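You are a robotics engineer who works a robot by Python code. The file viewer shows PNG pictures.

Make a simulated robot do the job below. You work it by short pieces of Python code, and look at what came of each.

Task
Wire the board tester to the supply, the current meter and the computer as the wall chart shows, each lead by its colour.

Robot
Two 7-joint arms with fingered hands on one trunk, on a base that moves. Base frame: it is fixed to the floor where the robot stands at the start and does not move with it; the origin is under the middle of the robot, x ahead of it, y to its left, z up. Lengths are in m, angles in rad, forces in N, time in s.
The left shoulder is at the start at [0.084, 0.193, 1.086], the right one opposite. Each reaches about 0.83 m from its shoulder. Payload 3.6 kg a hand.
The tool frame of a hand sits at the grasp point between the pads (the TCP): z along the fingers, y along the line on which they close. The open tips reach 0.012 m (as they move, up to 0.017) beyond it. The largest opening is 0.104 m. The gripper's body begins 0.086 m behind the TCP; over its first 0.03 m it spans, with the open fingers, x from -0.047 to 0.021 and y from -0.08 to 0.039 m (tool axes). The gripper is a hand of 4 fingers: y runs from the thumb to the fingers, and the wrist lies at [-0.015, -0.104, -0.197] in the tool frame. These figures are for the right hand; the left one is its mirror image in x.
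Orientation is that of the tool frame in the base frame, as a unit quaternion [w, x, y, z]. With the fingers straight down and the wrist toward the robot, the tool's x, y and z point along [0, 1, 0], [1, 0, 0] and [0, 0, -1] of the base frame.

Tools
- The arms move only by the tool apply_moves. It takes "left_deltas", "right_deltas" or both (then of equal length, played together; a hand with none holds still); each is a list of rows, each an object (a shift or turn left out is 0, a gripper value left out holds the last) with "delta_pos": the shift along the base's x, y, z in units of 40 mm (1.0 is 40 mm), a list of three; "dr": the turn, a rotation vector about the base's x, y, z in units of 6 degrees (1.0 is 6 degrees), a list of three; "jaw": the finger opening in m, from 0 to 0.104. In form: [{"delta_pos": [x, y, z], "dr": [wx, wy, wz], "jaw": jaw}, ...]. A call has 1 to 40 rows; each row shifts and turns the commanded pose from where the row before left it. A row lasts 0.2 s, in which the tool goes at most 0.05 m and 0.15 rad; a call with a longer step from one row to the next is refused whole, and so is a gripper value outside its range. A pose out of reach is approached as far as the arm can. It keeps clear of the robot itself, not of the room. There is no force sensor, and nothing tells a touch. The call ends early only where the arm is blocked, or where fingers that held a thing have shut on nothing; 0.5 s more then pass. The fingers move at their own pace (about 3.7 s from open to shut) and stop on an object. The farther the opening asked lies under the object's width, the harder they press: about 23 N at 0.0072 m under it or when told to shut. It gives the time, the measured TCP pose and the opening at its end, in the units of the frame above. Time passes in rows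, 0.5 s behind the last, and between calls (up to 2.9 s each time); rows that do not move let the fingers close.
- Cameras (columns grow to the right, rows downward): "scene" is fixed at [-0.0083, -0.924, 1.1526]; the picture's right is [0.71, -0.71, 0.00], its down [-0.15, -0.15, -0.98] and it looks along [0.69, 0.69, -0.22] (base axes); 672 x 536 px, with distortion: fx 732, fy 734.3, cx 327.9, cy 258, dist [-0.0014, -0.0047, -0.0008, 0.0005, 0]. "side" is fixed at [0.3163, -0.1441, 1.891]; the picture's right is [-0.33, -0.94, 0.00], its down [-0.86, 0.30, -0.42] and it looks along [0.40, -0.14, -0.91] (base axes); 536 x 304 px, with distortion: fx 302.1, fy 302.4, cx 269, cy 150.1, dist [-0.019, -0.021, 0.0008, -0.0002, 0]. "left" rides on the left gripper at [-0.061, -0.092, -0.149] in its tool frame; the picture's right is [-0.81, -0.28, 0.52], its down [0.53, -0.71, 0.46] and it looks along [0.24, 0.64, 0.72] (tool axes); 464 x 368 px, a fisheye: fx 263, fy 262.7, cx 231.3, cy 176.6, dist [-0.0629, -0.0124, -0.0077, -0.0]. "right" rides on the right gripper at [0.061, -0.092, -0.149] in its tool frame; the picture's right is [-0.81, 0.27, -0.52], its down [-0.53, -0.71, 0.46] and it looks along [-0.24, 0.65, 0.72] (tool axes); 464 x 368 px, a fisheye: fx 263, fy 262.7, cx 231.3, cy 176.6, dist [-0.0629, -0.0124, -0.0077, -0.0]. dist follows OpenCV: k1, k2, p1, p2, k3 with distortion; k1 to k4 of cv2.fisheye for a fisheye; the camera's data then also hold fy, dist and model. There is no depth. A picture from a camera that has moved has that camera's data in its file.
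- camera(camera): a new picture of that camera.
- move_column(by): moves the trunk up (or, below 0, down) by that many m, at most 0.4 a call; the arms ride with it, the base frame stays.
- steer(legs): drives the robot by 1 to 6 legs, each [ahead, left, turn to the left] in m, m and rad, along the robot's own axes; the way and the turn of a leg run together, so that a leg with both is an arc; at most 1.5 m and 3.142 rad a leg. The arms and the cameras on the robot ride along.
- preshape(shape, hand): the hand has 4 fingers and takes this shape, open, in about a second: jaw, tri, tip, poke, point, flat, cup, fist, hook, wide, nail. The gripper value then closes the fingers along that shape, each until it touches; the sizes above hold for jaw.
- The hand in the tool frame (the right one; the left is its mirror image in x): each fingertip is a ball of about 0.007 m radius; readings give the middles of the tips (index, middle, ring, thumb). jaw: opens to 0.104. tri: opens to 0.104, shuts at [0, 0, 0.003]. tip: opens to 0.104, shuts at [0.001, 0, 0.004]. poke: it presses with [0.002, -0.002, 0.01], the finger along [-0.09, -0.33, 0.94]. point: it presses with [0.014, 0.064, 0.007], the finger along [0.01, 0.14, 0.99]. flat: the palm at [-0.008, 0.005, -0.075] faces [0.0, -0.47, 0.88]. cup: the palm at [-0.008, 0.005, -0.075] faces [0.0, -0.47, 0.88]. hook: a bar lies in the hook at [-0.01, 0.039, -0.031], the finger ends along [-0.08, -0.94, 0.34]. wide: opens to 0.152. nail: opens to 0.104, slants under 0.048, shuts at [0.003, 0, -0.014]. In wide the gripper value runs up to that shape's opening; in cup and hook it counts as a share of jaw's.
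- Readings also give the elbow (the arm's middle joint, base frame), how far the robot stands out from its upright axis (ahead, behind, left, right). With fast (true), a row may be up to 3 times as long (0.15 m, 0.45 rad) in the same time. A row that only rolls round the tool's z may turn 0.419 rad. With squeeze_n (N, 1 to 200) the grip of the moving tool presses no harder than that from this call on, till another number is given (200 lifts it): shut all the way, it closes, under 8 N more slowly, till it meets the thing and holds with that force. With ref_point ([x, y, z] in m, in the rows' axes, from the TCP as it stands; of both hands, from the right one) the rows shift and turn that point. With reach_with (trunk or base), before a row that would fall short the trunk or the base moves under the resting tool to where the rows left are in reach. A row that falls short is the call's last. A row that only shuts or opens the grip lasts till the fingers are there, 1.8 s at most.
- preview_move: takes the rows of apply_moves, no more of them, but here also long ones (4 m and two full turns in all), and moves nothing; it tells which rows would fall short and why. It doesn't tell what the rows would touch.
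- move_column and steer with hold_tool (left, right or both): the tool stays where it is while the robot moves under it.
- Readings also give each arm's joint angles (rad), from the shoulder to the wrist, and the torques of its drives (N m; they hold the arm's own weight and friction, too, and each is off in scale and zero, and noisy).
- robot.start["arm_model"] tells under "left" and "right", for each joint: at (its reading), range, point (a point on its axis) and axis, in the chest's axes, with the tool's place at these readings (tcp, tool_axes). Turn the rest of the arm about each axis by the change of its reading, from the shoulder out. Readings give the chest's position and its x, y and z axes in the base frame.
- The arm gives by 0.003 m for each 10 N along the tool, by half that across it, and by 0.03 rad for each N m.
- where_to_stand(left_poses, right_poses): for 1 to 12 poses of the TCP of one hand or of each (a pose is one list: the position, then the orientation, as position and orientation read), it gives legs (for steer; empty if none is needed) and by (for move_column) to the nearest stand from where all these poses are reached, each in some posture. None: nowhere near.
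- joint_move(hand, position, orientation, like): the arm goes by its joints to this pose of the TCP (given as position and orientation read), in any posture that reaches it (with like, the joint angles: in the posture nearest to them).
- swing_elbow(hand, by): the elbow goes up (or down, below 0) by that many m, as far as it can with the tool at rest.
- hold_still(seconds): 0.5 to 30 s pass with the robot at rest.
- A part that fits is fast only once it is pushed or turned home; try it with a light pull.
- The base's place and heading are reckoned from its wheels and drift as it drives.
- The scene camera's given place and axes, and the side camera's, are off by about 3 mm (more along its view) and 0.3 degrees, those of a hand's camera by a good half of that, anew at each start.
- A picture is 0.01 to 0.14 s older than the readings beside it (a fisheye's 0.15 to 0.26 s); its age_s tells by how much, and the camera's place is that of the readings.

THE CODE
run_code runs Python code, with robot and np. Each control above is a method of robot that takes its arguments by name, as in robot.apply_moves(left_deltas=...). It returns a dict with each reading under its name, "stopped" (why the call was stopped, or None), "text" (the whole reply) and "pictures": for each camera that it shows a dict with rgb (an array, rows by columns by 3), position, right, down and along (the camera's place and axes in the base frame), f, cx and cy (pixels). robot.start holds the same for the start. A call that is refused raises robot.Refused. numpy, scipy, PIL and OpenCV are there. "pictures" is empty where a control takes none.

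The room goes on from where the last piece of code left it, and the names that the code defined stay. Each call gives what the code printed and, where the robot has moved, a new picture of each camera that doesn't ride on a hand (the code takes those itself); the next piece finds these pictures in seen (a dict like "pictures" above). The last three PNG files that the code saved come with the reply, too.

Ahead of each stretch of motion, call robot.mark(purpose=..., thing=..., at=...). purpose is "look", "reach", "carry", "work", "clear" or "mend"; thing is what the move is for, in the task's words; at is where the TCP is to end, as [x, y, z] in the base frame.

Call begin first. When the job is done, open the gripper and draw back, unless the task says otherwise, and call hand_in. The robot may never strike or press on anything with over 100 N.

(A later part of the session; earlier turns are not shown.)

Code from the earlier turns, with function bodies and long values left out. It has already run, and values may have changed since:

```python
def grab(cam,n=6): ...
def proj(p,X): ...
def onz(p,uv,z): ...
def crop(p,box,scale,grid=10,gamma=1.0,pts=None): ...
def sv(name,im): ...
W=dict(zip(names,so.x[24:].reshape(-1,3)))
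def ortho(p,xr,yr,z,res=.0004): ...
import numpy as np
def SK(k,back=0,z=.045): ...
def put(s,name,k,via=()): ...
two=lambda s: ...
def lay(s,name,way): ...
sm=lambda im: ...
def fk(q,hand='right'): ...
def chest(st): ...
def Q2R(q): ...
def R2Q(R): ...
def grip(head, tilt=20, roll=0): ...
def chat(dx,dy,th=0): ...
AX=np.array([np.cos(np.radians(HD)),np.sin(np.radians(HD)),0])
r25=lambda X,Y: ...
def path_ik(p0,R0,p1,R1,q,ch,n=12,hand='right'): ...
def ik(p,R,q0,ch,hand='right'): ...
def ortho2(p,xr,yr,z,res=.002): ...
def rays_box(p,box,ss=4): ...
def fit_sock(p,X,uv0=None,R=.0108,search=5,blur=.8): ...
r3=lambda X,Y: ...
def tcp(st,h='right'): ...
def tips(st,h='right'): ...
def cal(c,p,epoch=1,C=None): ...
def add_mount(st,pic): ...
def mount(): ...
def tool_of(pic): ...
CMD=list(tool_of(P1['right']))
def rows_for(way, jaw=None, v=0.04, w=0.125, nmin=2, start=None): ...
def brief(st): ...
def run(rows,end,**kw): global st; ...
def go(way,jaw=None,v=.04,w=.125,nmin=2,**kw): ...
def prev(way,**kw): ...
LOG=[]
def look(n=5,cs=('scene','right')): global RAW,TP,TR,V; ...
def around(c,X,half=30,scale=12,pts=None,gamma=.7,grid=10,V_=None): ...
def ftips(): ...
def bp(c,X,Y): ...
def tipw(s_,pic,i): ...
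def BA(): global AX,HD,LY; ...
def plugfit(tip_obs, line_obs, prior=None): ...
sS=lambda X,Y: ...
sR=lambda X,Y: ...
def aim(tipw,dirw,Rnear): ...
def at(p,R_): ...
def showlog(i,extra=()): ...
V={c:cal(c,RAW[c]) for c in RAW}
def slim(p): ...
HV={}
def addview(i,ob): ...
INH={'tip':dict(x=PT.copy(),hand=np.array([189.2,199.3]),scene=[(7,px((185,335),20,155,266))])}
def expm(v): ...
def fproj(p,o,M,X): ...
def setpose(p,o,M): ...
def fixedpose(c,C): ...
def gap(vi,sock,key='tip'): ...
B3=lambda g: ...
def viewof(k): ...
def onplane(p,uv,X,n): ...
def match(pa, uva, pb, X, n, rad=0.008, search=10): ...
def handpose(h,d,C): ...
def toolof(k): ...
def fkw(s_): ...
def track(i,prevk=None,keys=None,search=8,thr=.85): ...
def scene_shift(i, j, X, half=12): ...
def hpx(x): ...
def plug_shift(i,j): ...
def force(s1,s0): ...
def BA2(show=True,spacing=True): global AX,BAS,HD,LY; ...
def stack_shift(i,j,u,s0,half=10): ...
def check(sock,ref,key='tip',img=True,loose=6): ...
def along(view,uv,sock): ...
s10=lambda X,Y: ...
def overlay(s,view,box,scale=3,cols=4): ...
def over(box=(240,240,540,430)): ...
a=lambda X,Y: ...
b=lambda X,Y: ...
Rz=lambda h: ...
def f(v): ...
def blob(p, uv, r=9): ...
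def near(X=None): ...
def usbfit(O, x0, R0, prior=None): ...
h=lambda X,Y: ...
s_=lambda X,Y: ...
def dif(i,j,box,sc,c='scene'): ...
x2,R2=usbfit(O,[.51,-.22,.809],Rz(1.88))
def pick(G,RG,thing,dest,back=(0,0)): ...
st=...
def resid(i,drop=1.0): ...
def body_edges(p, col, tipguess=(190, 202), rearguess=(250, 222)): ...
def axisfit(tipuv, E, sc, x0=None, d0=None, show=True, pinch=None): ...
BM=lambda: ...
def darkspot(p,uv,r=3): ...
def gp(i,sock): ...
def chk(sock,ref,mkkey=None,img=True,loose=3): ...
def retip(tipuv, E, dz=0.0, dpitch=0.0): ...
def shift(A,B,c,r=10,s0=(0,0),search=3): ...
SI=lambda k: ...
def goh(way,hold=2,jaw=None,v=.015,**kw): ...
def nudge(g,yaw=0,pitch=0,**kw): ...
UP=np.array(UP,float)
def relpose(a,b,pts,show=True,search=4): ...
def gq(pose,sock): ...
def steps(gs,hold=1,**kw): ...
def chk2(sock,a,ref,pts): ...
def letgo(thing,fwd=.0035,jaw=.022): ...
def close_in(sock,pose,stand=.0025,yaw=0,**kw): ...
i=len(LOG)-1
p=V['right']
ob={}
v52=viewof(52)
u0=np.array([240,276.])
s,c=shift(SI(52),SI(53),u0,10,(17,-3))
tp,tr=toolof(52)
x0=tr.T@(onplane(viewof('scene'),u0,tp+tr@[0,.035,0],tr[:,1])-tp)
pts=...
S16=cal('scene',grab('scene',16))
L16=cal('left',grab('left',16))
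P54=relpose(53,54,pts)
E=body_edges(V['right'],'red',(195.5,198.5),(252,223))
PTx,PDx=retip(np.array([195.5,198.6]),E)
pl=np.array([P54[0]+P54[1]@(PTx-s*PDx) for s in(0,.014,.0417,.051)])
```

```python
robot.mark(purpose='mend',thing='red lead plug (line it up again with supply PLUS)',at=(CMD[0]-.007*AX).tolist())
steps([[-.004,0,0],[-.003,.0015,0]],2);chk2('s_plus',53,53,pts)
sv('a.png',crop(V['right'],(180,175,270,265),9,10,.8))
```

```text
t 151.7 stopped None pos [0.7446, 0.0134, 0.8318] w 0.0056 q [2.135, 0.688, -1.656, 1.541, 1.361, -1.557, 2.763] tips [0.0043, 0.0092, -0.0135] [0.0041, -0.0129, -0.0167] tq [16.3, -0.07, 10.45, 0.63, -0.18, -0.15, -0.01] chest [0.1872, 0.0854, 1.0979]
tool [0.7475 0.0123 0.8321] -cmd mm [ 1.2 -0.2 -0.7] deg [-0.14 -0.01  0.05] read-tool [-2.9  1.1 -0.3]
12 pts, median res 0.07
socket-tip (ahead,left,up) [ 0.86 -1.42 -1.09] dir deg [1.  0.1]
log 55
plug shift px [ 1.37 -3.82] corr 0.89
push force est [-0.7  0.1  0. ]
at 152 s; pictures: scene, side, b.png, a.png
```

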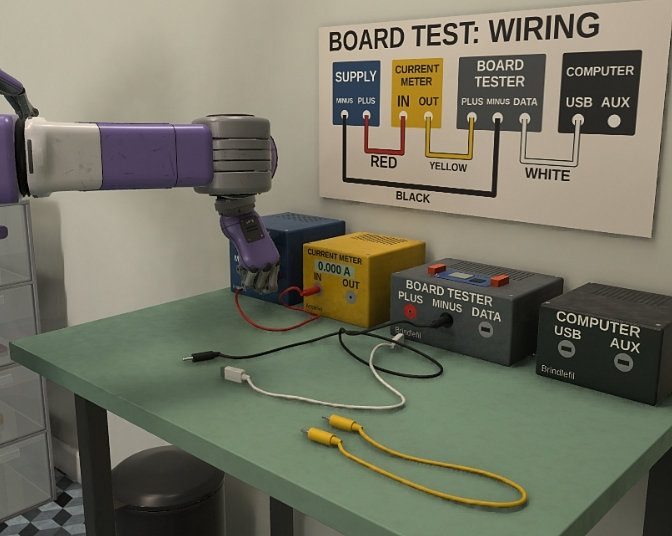

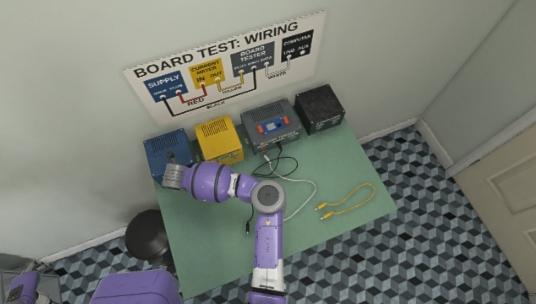

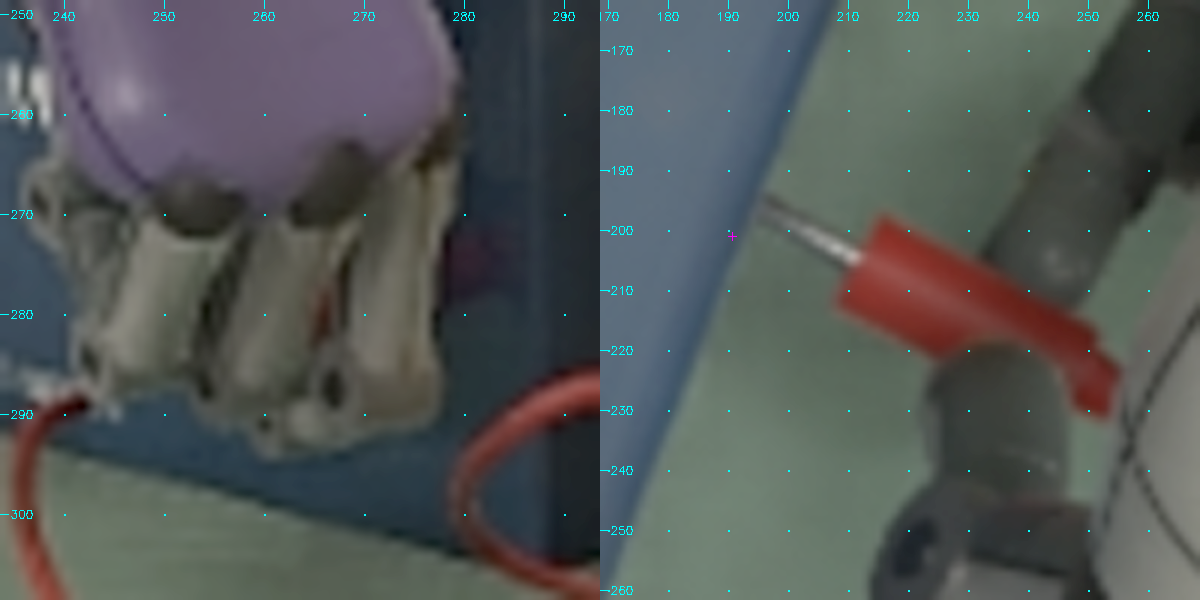

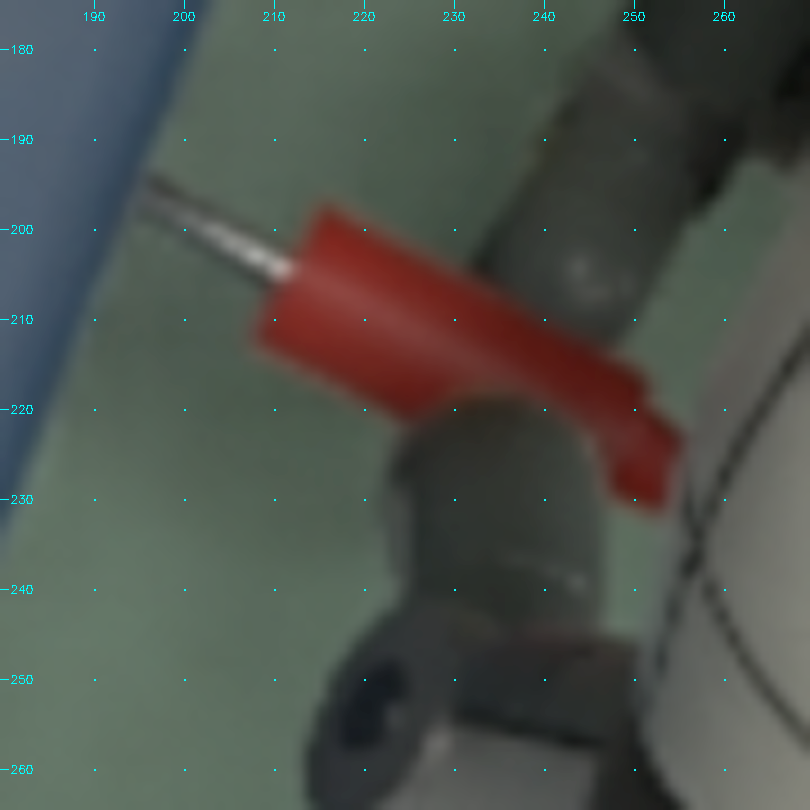

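```python
S16=cal('scene',grab('scene',16));P55=relpose(53,55,pts)
E=body_edges(V['right'],'red',(193,194.4),(249,224));PTx,PDx=retip(np.array([193.0,194.5]),E)
pl=np.array([P55[0]+P55[1]@(PTx-s*PDx) for s in(0,.014,.0417,.051)]);print(np.round(BM()@(W['s_plus']-pl[0])*1e3,2),proj(S16,pl),proj(S16,W['s_plus']))
sv('a.png',np.hstack([crop(S16,(238,264,280,296),20,5,.6,proj(S16,np.vstack([pl,W['s_plus']]))),crop(SI(52),(221,267,263,299),20,5,.6)]))
def redness(im,c0,c1,r0,r1):
    I=im.astype(float);m=I[...,0]-(I[...,1]+I[...,2])/2
    for r_ in range(r0,r1): print(r_,np.round(m[r_,c0:c1]).astype(int).tolist(),I[r_,c0:c1].mean(1).round().astype(int).tolist())
redness(S16['rgb'],263,269,273,286);redness(SI(52),246,252,278,290)
```

```text
12 pts, median res 0.07
PT [35.51  0.37 -7.05] PD [0.974 0.077 0.212] [-0.1  0.2]
[0.81 3.16 1.35] [[271.3815 278.8171]
 [264.6931 279.5547]
 [251.1675 281.0459]
 [246.537  281.5563]] [270.4384 277.6551]
273 [6, 6, 7, 8, 8, 7] [65, 60, 59, 44, 56, 54]
274 [6, 6, 8, 8, 8, 6] [63, 58, 57, 48, 67, 33]
275 [7, 7, 7, 8, 8, 5] [58, 57, 50, 49, 55, 12]
276 [7, 7, 8, 10, 8, 5] [58, 53, 48, 51, 35, 11]
277 [7, 7, 10, 13, 10, 6] [57, 50, 46, 45, 35, 15]
278 [6, 8, 14, 16, 12, 6] [54, 51, 47, 32, 34, 17]
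279 [6, 9, 16, 18, 12, 6] [53, 45, 45, 24, 33, 20]
280 [6, 9, 15, 18, 10, 4] [53, 44, 34, 17, 36, 22]
281 [6, 10, 14, 14, 8, 4] [51, 47, 30, 16, 35, 26]
282 [6, 8, 11, 10, 6, 4] [48, 47, 25, 20, 34, 43]
283 [4, 7, 8, 8, 6, 4] [48, 41, 26, 41, 44, 48]
284 [3, 4, 5, 5, 4, 4] [44, 43, 36, 48, 45, 44]
285 [2, 3, 3, 3, 3, 4] [47, 37, 38, 46, 40, 48]
278 [4, 4, 2, -2, -4, -2] [63, 59, 48, 62, 51, 12]
279 [5, 4, -1, -6, -8, -4] [64, 55, 52, 58, 49, 28]
280 [4, 2, -2, -7, -9, -4] [62, 53, 57, 52, 44, 19]
281 [4, 4, 2, -4, -6, -3] [55, 52, 56, 37, 42, 20]
282 [4, 8, 13, 10, 4, 2] [48, 52, 54, 47, 58, 24]
283 [5, 14, 24, 24, 13, 6] [50, 53, 45, 62, 64, 24]
284 [6, 16, 29, 26, 14, 6] [45, 55, 23, 29, 45, 23]
285 [6, 16, 25, 20, 8, 4] [46, 53, 18, 25, 44, 24]
286 [6, 14, 16, 10, 2, 1] [51, 39, 16, 28, 45, 25]
287 [4, 7, 6, 1, -2, 0] [52, 28, 26, 35, 42, 33]
288 [2, 0, -2, -3, -2, 2] [53, 33, 36, 40, 52, 51]
289 [0, -2, -2, -2, 1, 3] [52, 26, 33, 50, 53, 49]
at 152 s; pictures: a.png
```

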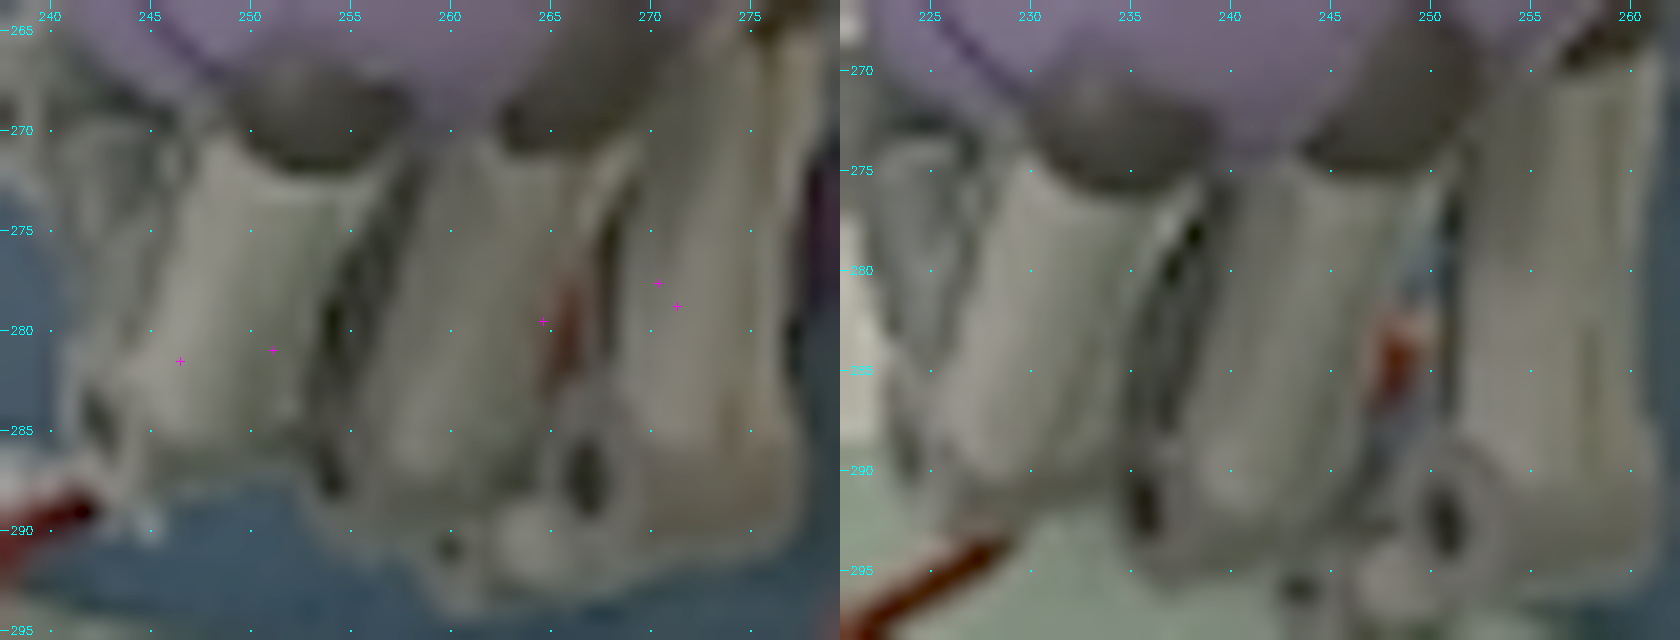

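```python
PT,PD=PTx,PDx
steps([[-.0005,.003,.001]],2);chk2('s_plus',53,55,pts)
sv('a.png',np.hstack([crop(V['right'],(180,175,270,265),7,10,.8),crop(V['scene'],(252,263,282,293),21,5,.6)]))
```

```text
t 152.4 stopped None pos [0.7443, 0.0157, 0.8342] w 0.0056 q [2.136, 0.682, -1.655, 1.541, 1.363, -1.56, 2.768] tips [0.0043, 0.0092, -0.0135] [0.0041, -0.0129, -0.0167] tq [16.84, -0.17, 10.43, 0.75, -0.26, -0.14, 0.03] chest [0.1872, 0.0854, 1.0979]
tool [0.7465 0.0151 0.8341] -cmd mm [ 0.9 -0.4  0.3] deg [-0.1   0.13  0.09] read-tool [-2.2  0.6  0.1]
12 pts, median res 0.06
socket-tip (ahead,left,up) [2.03 0.61 0.44] dir deg [-7.  -4.3]
log 56
plug shift px [ 0.19 -0.06] corr 0.99
push force est [ 0.2 -0.1  0.6]
at 152 s; pictures: scene, side, b.png, a.png
```

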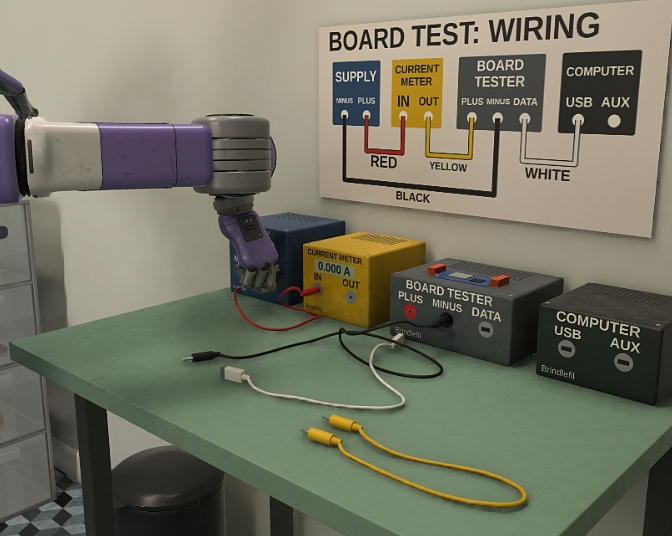

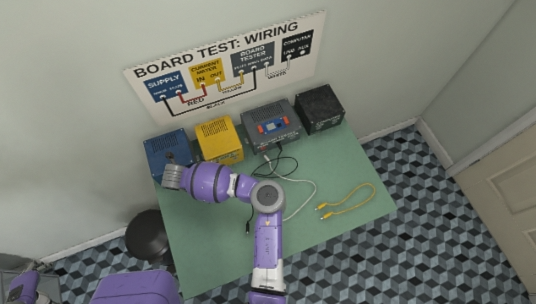

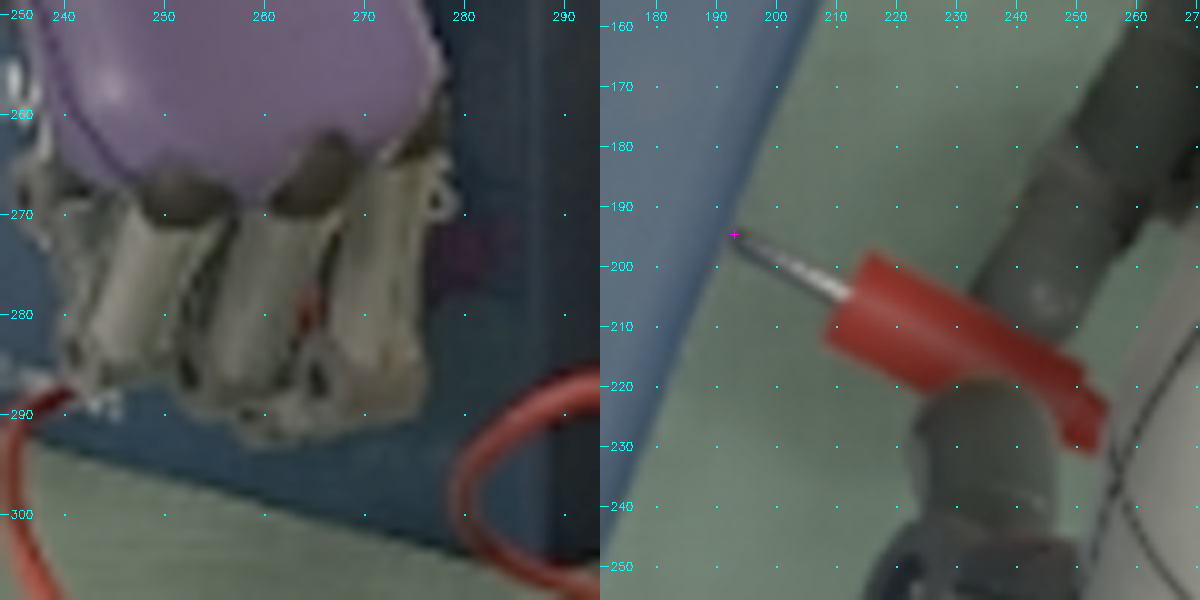

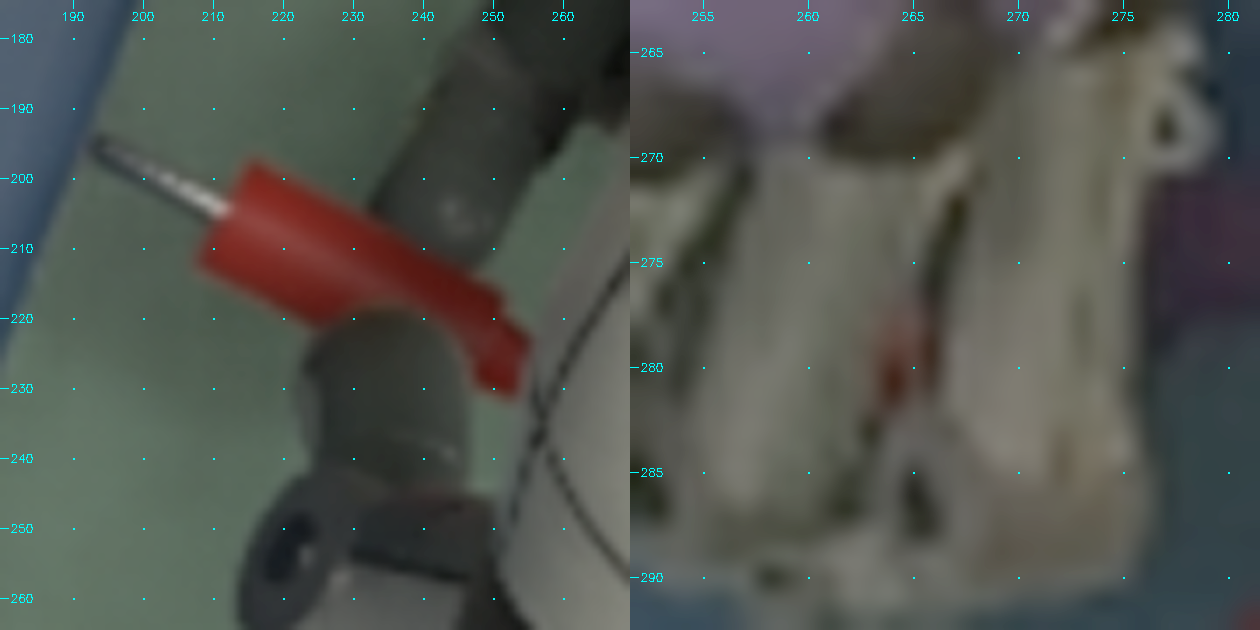

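```python
robot.mark(purpose='work',thing='red lead plug into supply PLUS',at=(CMD[0]+.02*AX).tolist())
steps([[.001,.0006,.0006],[.0015,0,0],[.002,0,0],[.002,-.0003,-.0002]]);chk2('s_plus',53,56,pts)
```

```text
t 153.5 stopped None pos [0.751, 0.0162, 0.8342] w 0.0055 q [2.133, 0.668, -1.651, 1.508, 1.363, -1.559, 2.749] tips [0.0043, 0.0092, -0.0135] [0.0029, -0.0121, -0.016] tq [17.21, 0.04, 11.24, 0.33, -0.74, 0.31, 0.09] chest [0.1868, 0.0854, 1.0979]
tool [0.7528 0.0161 0.8329] -cmd mm [ 0.7 -0.1 -1.3] deg [ 0.01  0.13 -0.09] read-tool [-1.8  0.1  1.3]
12 pts, median res 0.07
socket-tip (ahead,left,up) [-2.55  0.12  0.43] dir deg [-7.  -4.4]
log 57
plug shift px [0.62 0.15] corr 0.98
push force est [ 2.9  0.7 -0.1]
at 154 s; pictures: scene, side, b.png
```

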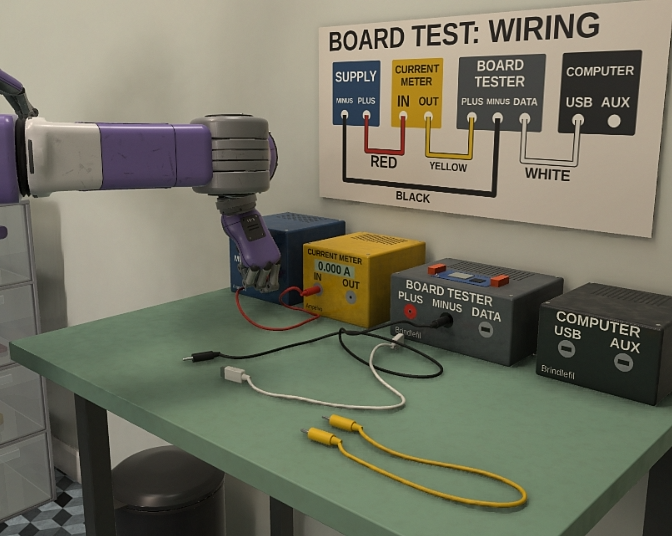

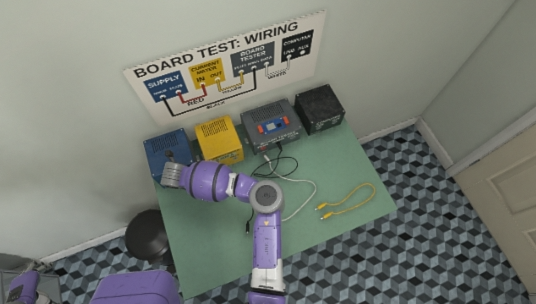

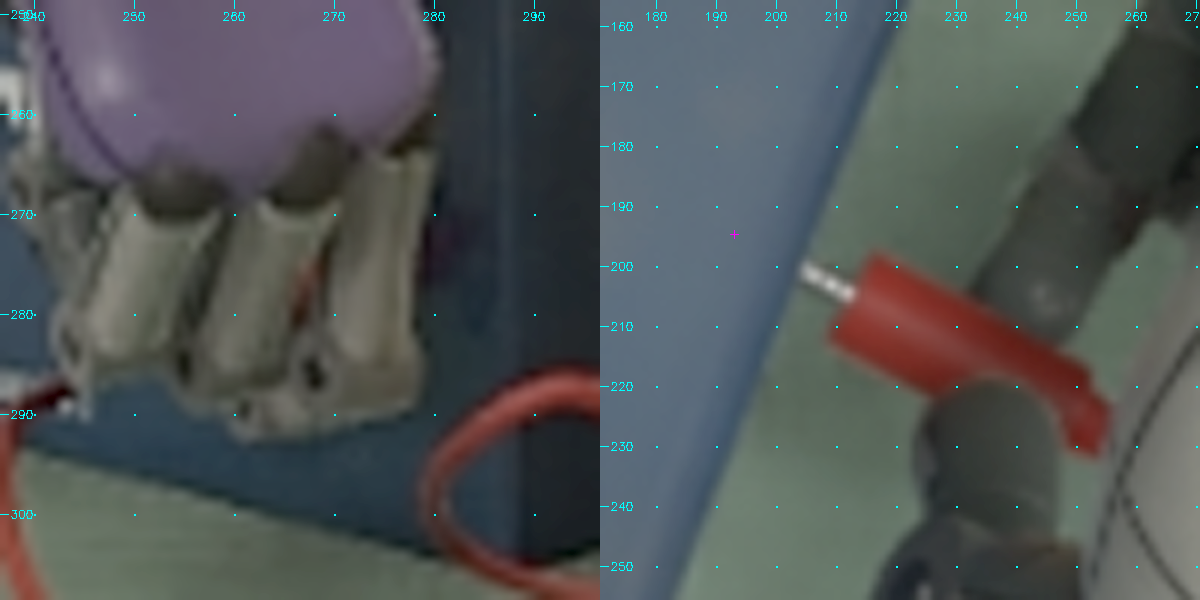

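```python
steps([[.002,-.0006,-.0002],[.002,-.0007,-.0003]]);chk2('s_plus',53,56,pts)
```

```text
t 154.5 stopped None pos [0.7536, 0.0152, 0.8333] w 0.0056 q [2.131, 0.665, -1.649, 1.491, 1.361, -1.557, 2.737] tips [0.0043, 0.0092, -0.0135] [0.0029, -0.0121, -0.016] tq [17.49, -0.45, 11.25, -0.39, -0.89, 0.45, 0.08] chest [0.1868, 0.0853, 1.0979]
tool [0.7552 0.0144 0.8342] -cmd mm [-1.  -0.6  0.5] deg [-0.16  0.11 -0.02] read-tool [-1.6  0.8 -0.9]
12 pts, median res 0.07
socket-tip (ahead,left,up) [-6.78  1.77  0.61] dir deg [-7.1 -4.3]
log 58
plug shift px [4.19 2.67] corr 0.8
push force est [ 3.9  1.  -0.4]
at 154 s; pictures: scene, side, b.png
```

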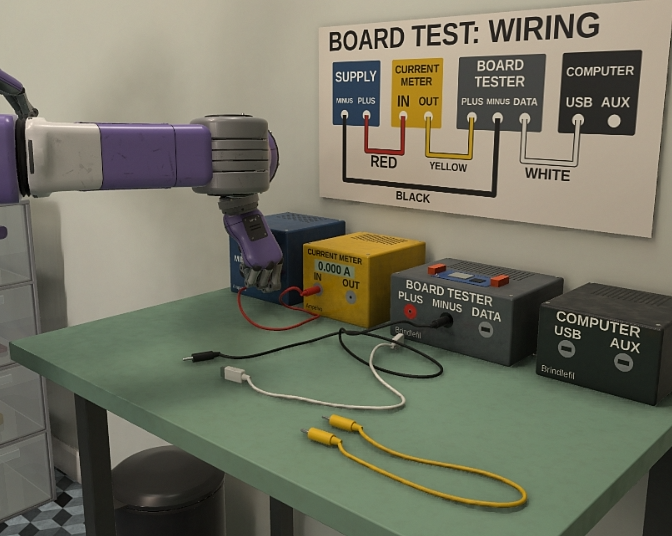

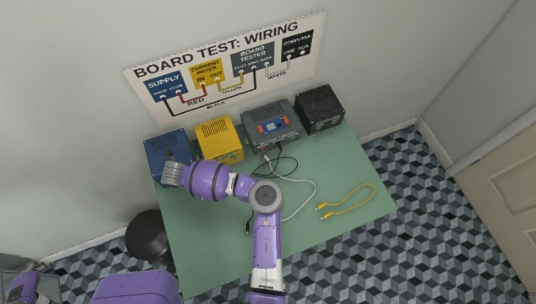

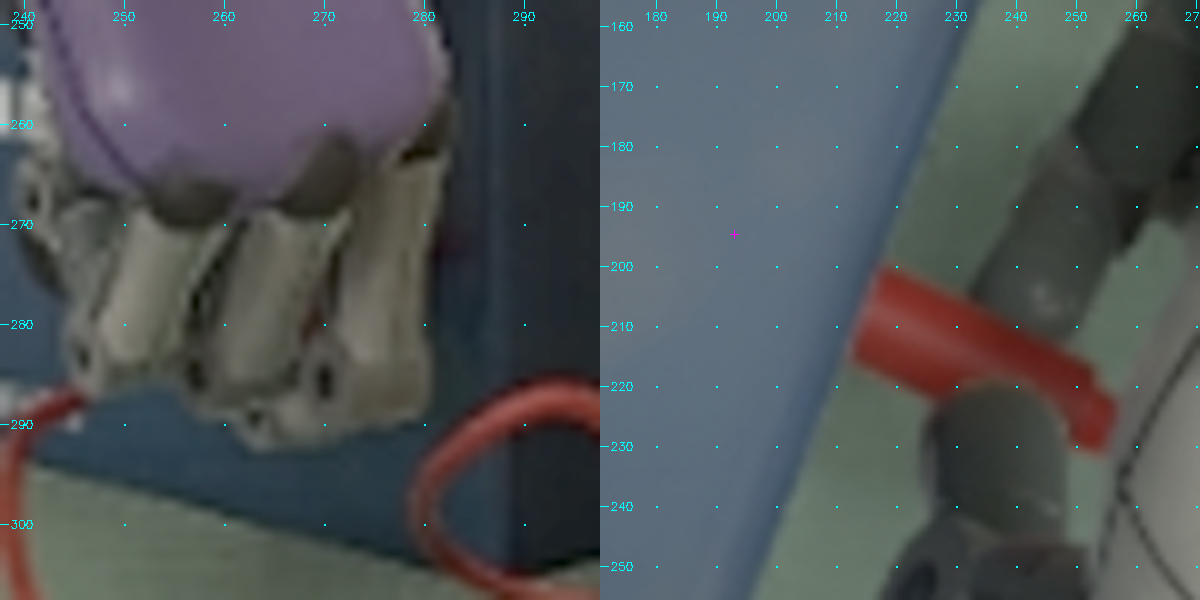

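```python
steps([[.002,-.0008,-.0004],[.0027,-.0008,-.0005],[.0027,-.0004,-.0003],[.0027,0,0],[.0027,0,0]],squeeze_n=20);chk2('s_plus',53,56,pts)
sv('a.png',np.hstack([crop(LOG[k][1]['right'],(230,195,270,240),11,5,.6) for k in(56,-1)]))
```

```text
t 155.8 stopped None pos [0.7637, 0.0137, 0.8332] w 0.0047 q [2.126, 0.648, -1.646, 1.436, 1.361, -1.552, 2.7] tips [0.0035, 0.0081, -0.013] [0.0009, -0.0109, -0.0162] tq [19.43, -0.35, 12.56, -2.21, -2.22, 1.68, 0.19] chest [0.1851, 0.085, 1.0977]
tool [0.7637 0.0121 0.8327] -cmd mm [-5.3 -1.6  0.2] deg [-0.13  0.25 -0.12] read-tool [-0.   1.6  0.5]
12 pts, median res 0.1
socket-tip (ahead,left,up) [-15.88   4.03   2.17] dir deg [-7.1 -4.5]
log 59
plug shift px [ 8.49 -8.61] corr 0.37
push force est [12.1  2.5 -0.5]
at 156 s; pictures: scene, side, b.png, a.png
```

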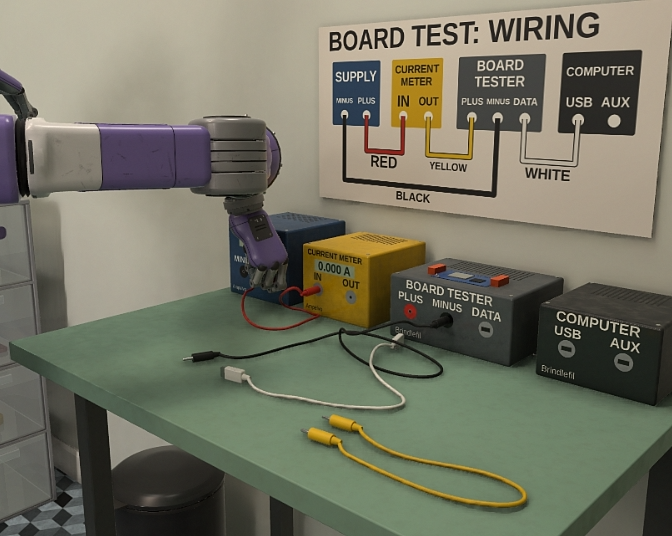

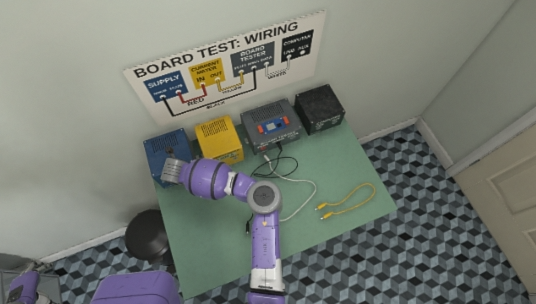

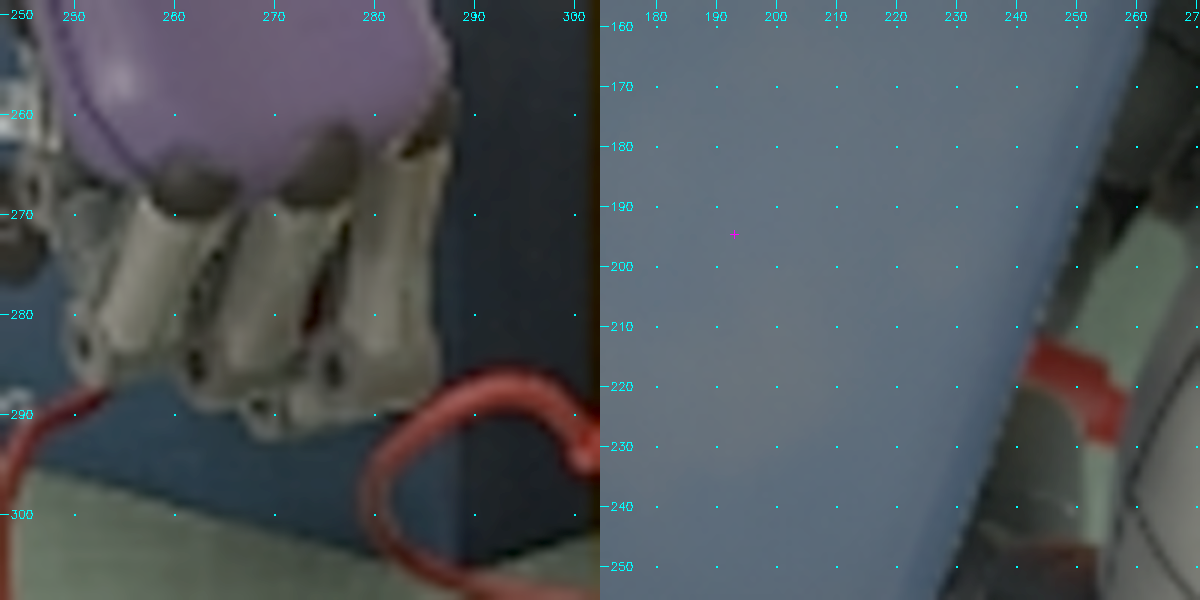

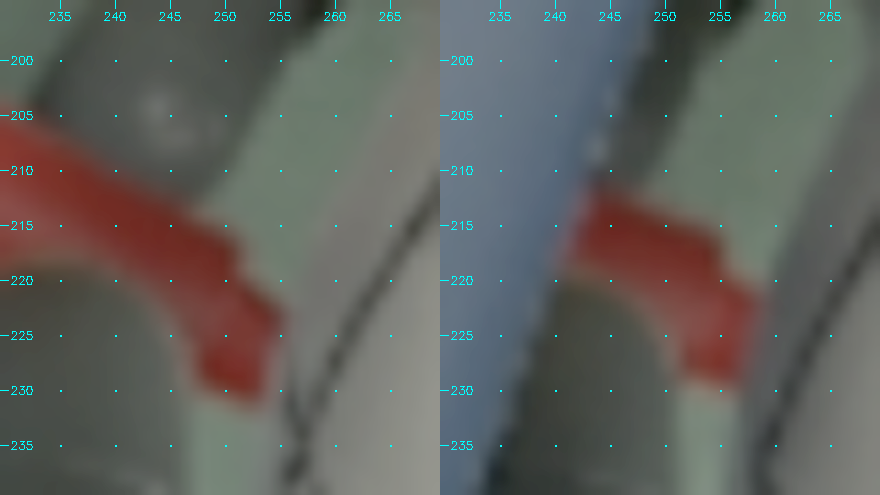

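```python
steps([[-.0045,0,0],[-.0042,0,0]]);chk2('s_plus',53,56,pts)
sv('a.png',np.hstack([crop(LOG[k][1]['right'],(230,195,270,240),11,5,.6) for k in(56,-2,-1)]))
sv('c.png',ortho(V['scene'],(.40,.82),(-.68,.14),.803,.0007))
```

```text
t 156.5 stopped None pos [0.761, 0.0136, 0.8322] w 0.0042 q [2.126, 0.66, -1.642, 1.466, 1.354, -1.553, 2.717] tips [0.0051, 0.0083, -0.0129] [0.0024, -0.0116, -0.0155] tq [16.45, -0.2, 10.32, 1.56, 0.24, -0.19, -0.01] chest [0.1867, 0.0854, 1.0975]
tool [0.7627 0.0123 0.832 ] -cmd mm [ 2.4 -0.9 -0.5] deg [-0.07 -0.1  -0.04] read-tool [-1.7  1.3  0.2]
12 pts, median res 0.11
socket-tip (ahead,left,up) [-14.34   4.08   1.72] dir deg [-7.2 -4.2]
log 60
plug shift px [  1.57 -10.62] corr 0.4
push force est [-2.   0.7  0. ]
at 157 s; pictures: scene, side, b.png, a.png, c.png
```

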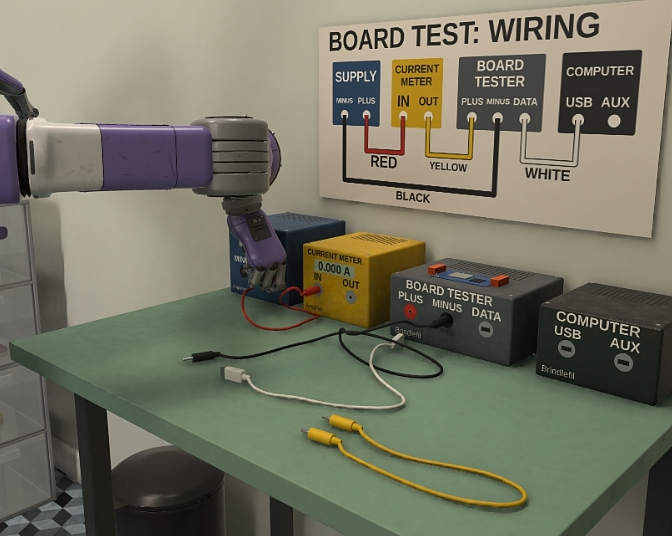

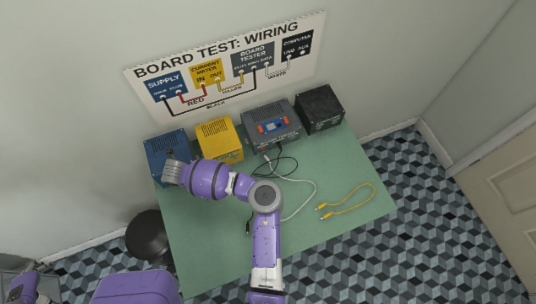

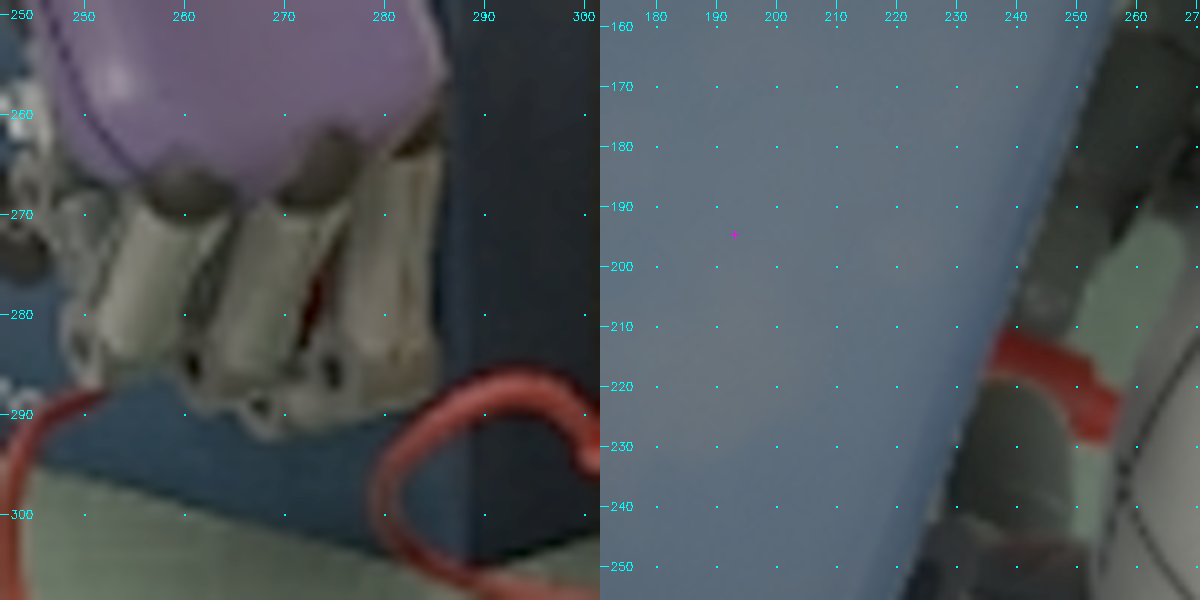

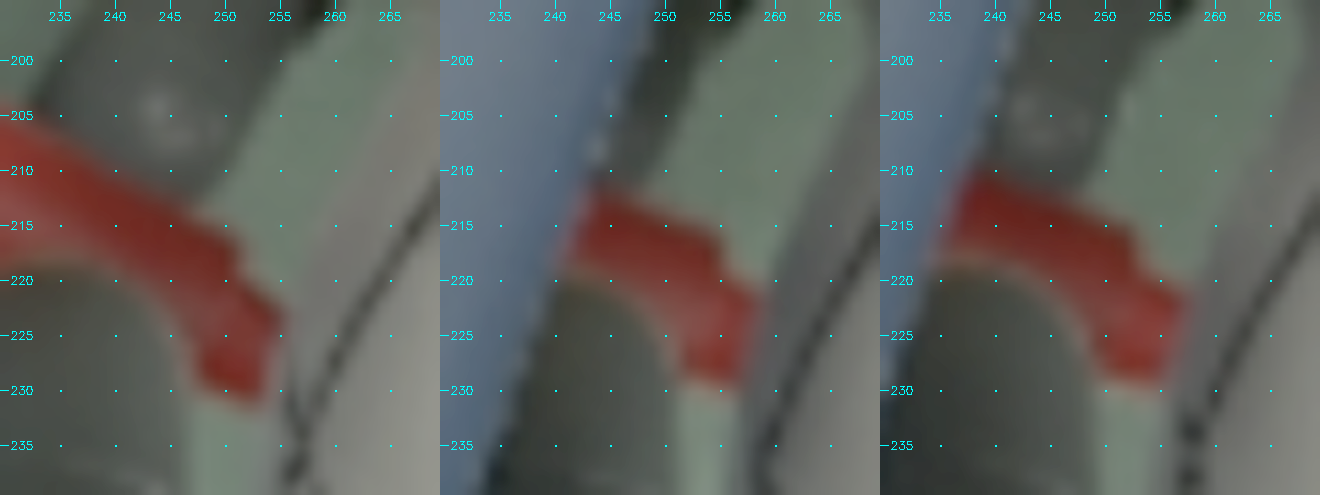

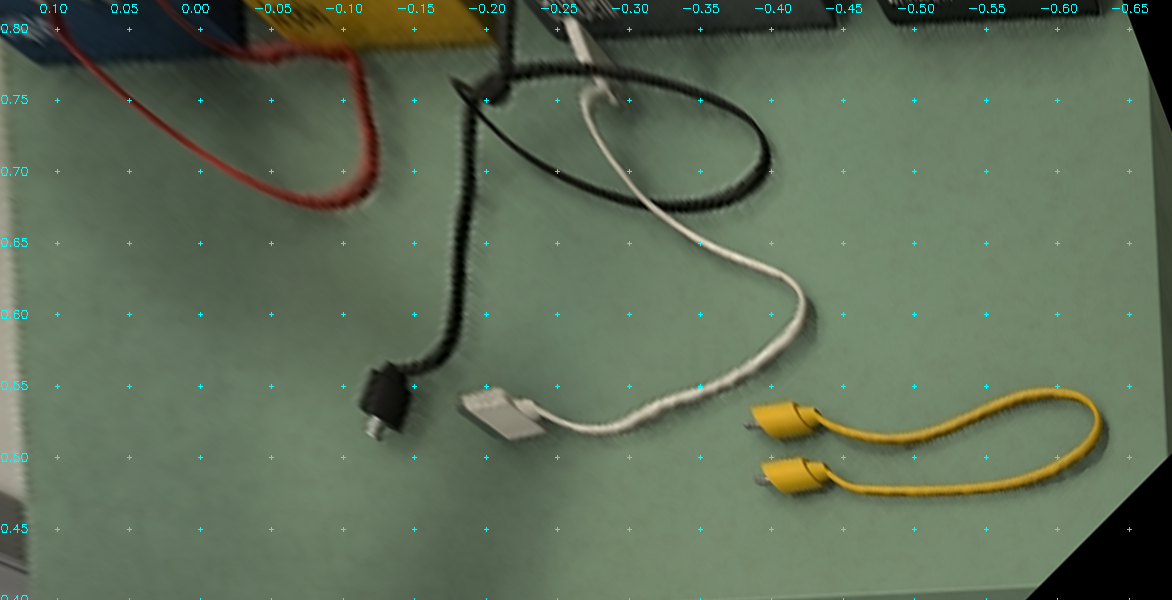

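```python
c0,cR=chest(st)
def tryik(P_,hd,tl,rl,dz=0):
    best=None
    for q0 in([1.2,1.3,-.7,1.6,.8,-1.2,1.8],[2.0,1.5,-1.4,1.4,1.6,-1.4,1.8],[1.2,1.5,-.7,1.2,2.0,-1.5,1.5]):
        q,e,el=ik(*at(P_,grip(hd,tl,rl)),np.array(q0),(c0+[0,0,dz],cR))
        if best is None or e<best[1]: best=(q,e)
        if e<.01: break
    return 'ok(%.1f,%.1f,%.1f)'%tuple(best[0][[3,5,6]]) if best[1]<.01 else '--'
for P_ in[(.66,-.56,.85),(.62,-.50,.85),(.66,-.44,.85),(.58,-.28,.85)]:
    print(P_,[(hd,tryik(P_,hd,10,75)) for hd in(-50,-30,-10,10,30,50)])
for P_ in[(.56,-.42,1.26),(.60,-.46,1.26),(.54,-.50,1.24)]:
    for tl,rl in[(10,0),(30,10),(45,15)]: print(P_,tl,rl,[(hd,tryik(P_,hd,tl,rl)) for hd in(0,30,60,100)])
for rl in(50,65,80): print(rl,[tryik(W[k]-.025*AX,0,tl,rl) for k in('t_data','c_usb') for tl in(10,30)])
```

```text
(0.66, -0.56, 0.85) [(-50, 'ok(0.6,-1.5,1.7)'), (-30, '--'), (-10, '--'), (10, '--'), (30, '--'), (50, '--')]
(0.62, -0.5, 0.85) [(-50, 'ok(1.3,-1.7,2.0)'), (-30, 'ok(0.8,-1.8,1.6)'), (-10, '--'), (10, '--'), (30, '--'), (50, '--')]
(0.66, -0.44, 0.85) [(-50, 'ok(1.4,-1.5,2.2)'), (-30, 'ok(1.1,-1.7,1.8)'), (-10, 'ok(0.6,-1.8,1.3)'), (10, '--'), (30, '--'), (50, '--')]
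(0.58, -0.28, 0.85) [(-50, 'ok(2.2,-1.5,2.7)'), (-30, 'ok(2.0,-1.6,2.3)'), (-10, 'ok(1.8,-0.9,1.6)'), (10, 'ok(1.6,-1.2,1.3)'), (30, 'ok(1.4,-1.5,1.1)'), (50, 'ok(1.2,-2.0,0.9)')]
(0.56, -0.42, 1.26) 10 0 [(0, 'ok(1.4,-2.0,1.5)'), (30, 'ok(1.4,-1.9,1.0)'), (60, 'ok(1.3,-1.8,0.5)'), (100, 'ok(0.9,-1.9,-0.3)')]
(0.56, -0.42, 1.26) 30 10 [(0, 'ok(1.6,-2.0,1.7)'), (30, 'ok(1.4,-1.9,1.2)'), (60, 'ok(1.1,-1.8,0.6)'), (100, '--')]
(0.56, -0.42, 1.26) 45 15 [(0, 'ok(1.7,-2.0,1.9)'), (30, 'ok(1.5,-1.9,1.4)'), (60, 'ok(1.1,-1.8,0.8)'), (100, '--')]
(0.6, -0.46, 1.26) 10 0 [(0, 'ok(1.2,-1.9,1.4)'), (30, 'ok(1.2,-1.8,0.9)'), (60, 'ok(1.0,-1.7,0.3)'), (100, '--')]
(0.6, -0.46, 1.26) 30 10 [(0, 'ok(1.3,-1.8,1.6)'), (30, 'ok(1.1,-1.7,1.0)'), (60, 'ok(0.7,-1.8,0.3)'), (100, '--')]
(0.6, -0.46, 1.26) 45 15 [(0, 'ok(1.5,-1.8,1.8)'), (30, 'ok(1.2,-1.7,1.2)'), (60, 'ok(0.6,-1.8,0.5)'), (100, '--')]
(0.54, -0.5, 1.24) 10 0 [(0, 'ok(1.3,-2.0,1.3)'), (30, 'ok(1.3,-1.9,0.8)'), (60, 'ok(1.1,-1.8,0.2)'), (100, '--')]
(0.54, -0.5, 1.24) 30 10 [(0, 'ok(1.4,-2.0,1.5)'), (30, 'ok(1.2,-1.9,0.9)'), (60, 'ok(0.7,-1.9,0.2)'), (100, '--')]
(0.54, -0.5, 1.24) 45 15 [(0, 'ok(1.6,-2.0,1.6)'), (30, 'ok(1.2,-1.9,1.0)'), (60, 'ok(0.6,-1.9,0.4)'), (100, '--')]
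50 ['--', 'ok(0.9,-1.3,1.7)', '--', '--']
65 ['--', 'ok(0.6,-1.4,1.5)', '--', '--']
80 ['--', '--', '--', '--']
at 157 s; pictures: none, as the robot has not moved
```

```python
G=x2+R2@[-.016,0,0];G[2]=.8095;RG=grip(101.5,8)
p0=CMD[0]+.003*AX;R0=CMD[1]
way=[(p0-.035*R0[:,2]-.004*AX,R0),at([.72,-.04,.905],grip(12,11,22)),at([.63,-.15,.895],grip(62,10,10)),at(G+[0.012,.004,.05],RG),at(G+[0,0,.028],RG)]
t=prev(way+[at(G,RG)])
w2_=[at([.53,-.29,.95],grip(100,10)),at([.54,-.39,1.08],grip(85,12)),at([.55,-.45,1.16],grip(70,15))]
prev(way+[at(G,RG)]+w2_)
if 'every row' in t:
    letgo('red lead plug in supply PLUS',.003,.02)
    robot.mark(purpose='reach',thing='white lead plug',at=at(G,RG)[0].tolist())
    goh(way,1,v=.04);look();over((140,200,540,440));near();print(ftips())
```

```text
19 every row is in reach
right fingertips at the last pose, as now bent (base frame): [[0.533, -0.222, 0.808], [0.527, -0.244, 0.851], [0.528, -0.262, 0.856], [0.514, -0.228, 0.809]]
30 every row is in reach
right fingertips at the last pose, as now bent (base frame): [[0.559, -0.451, 1.159], [0.541, -0.471, 1.2], [0.533, -0.488, 1.202], [0.54, -0.446, 1.16]]
t 158.2 stopped None pos [0.7616, 0.0145, 0.8321] w 0.0211 q [2.124, 0.653, -1.642, 1.452, 1.356, -1.553, 2.709] tips [0.0014, 0.019, -0.0141] [0.0032, -0.0176, -0.015] tq [17.17, 0.25, 10.25, 0.84, -0.23, -0.12, 0.02] chest [0.1863, 0.0855, 1.0975]
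t 162.4 stopped None pos [0.5257, -0.2275, 0.8226] w 0.0208 q [2.217, 2.1, -1.897, 2.386, 1.229, -0.754, 0.422] tips [0.0014, 0.019, -0.0141] [0.0032, -0.0176, -0.015] tq [0.4, -0.73, 9.48, 1.78, -0.09, 0.55, 0.11] chest [0.1851, 0.0855, 1.097]
tool [ 0.5266 -0.2269  0.8226] -cmd mm [ 0.6  0.3 -0.1] deg [-0.09 -0.21  0.15] read-tool [-0.9 -0.6 -0. ]
[[ 0.5453 -0.2236  0.8369]
 [ 0.5091 -0.2294  0.8379]]
at 162 s; pictures: scene, side, a.png, b.png, c.png
```

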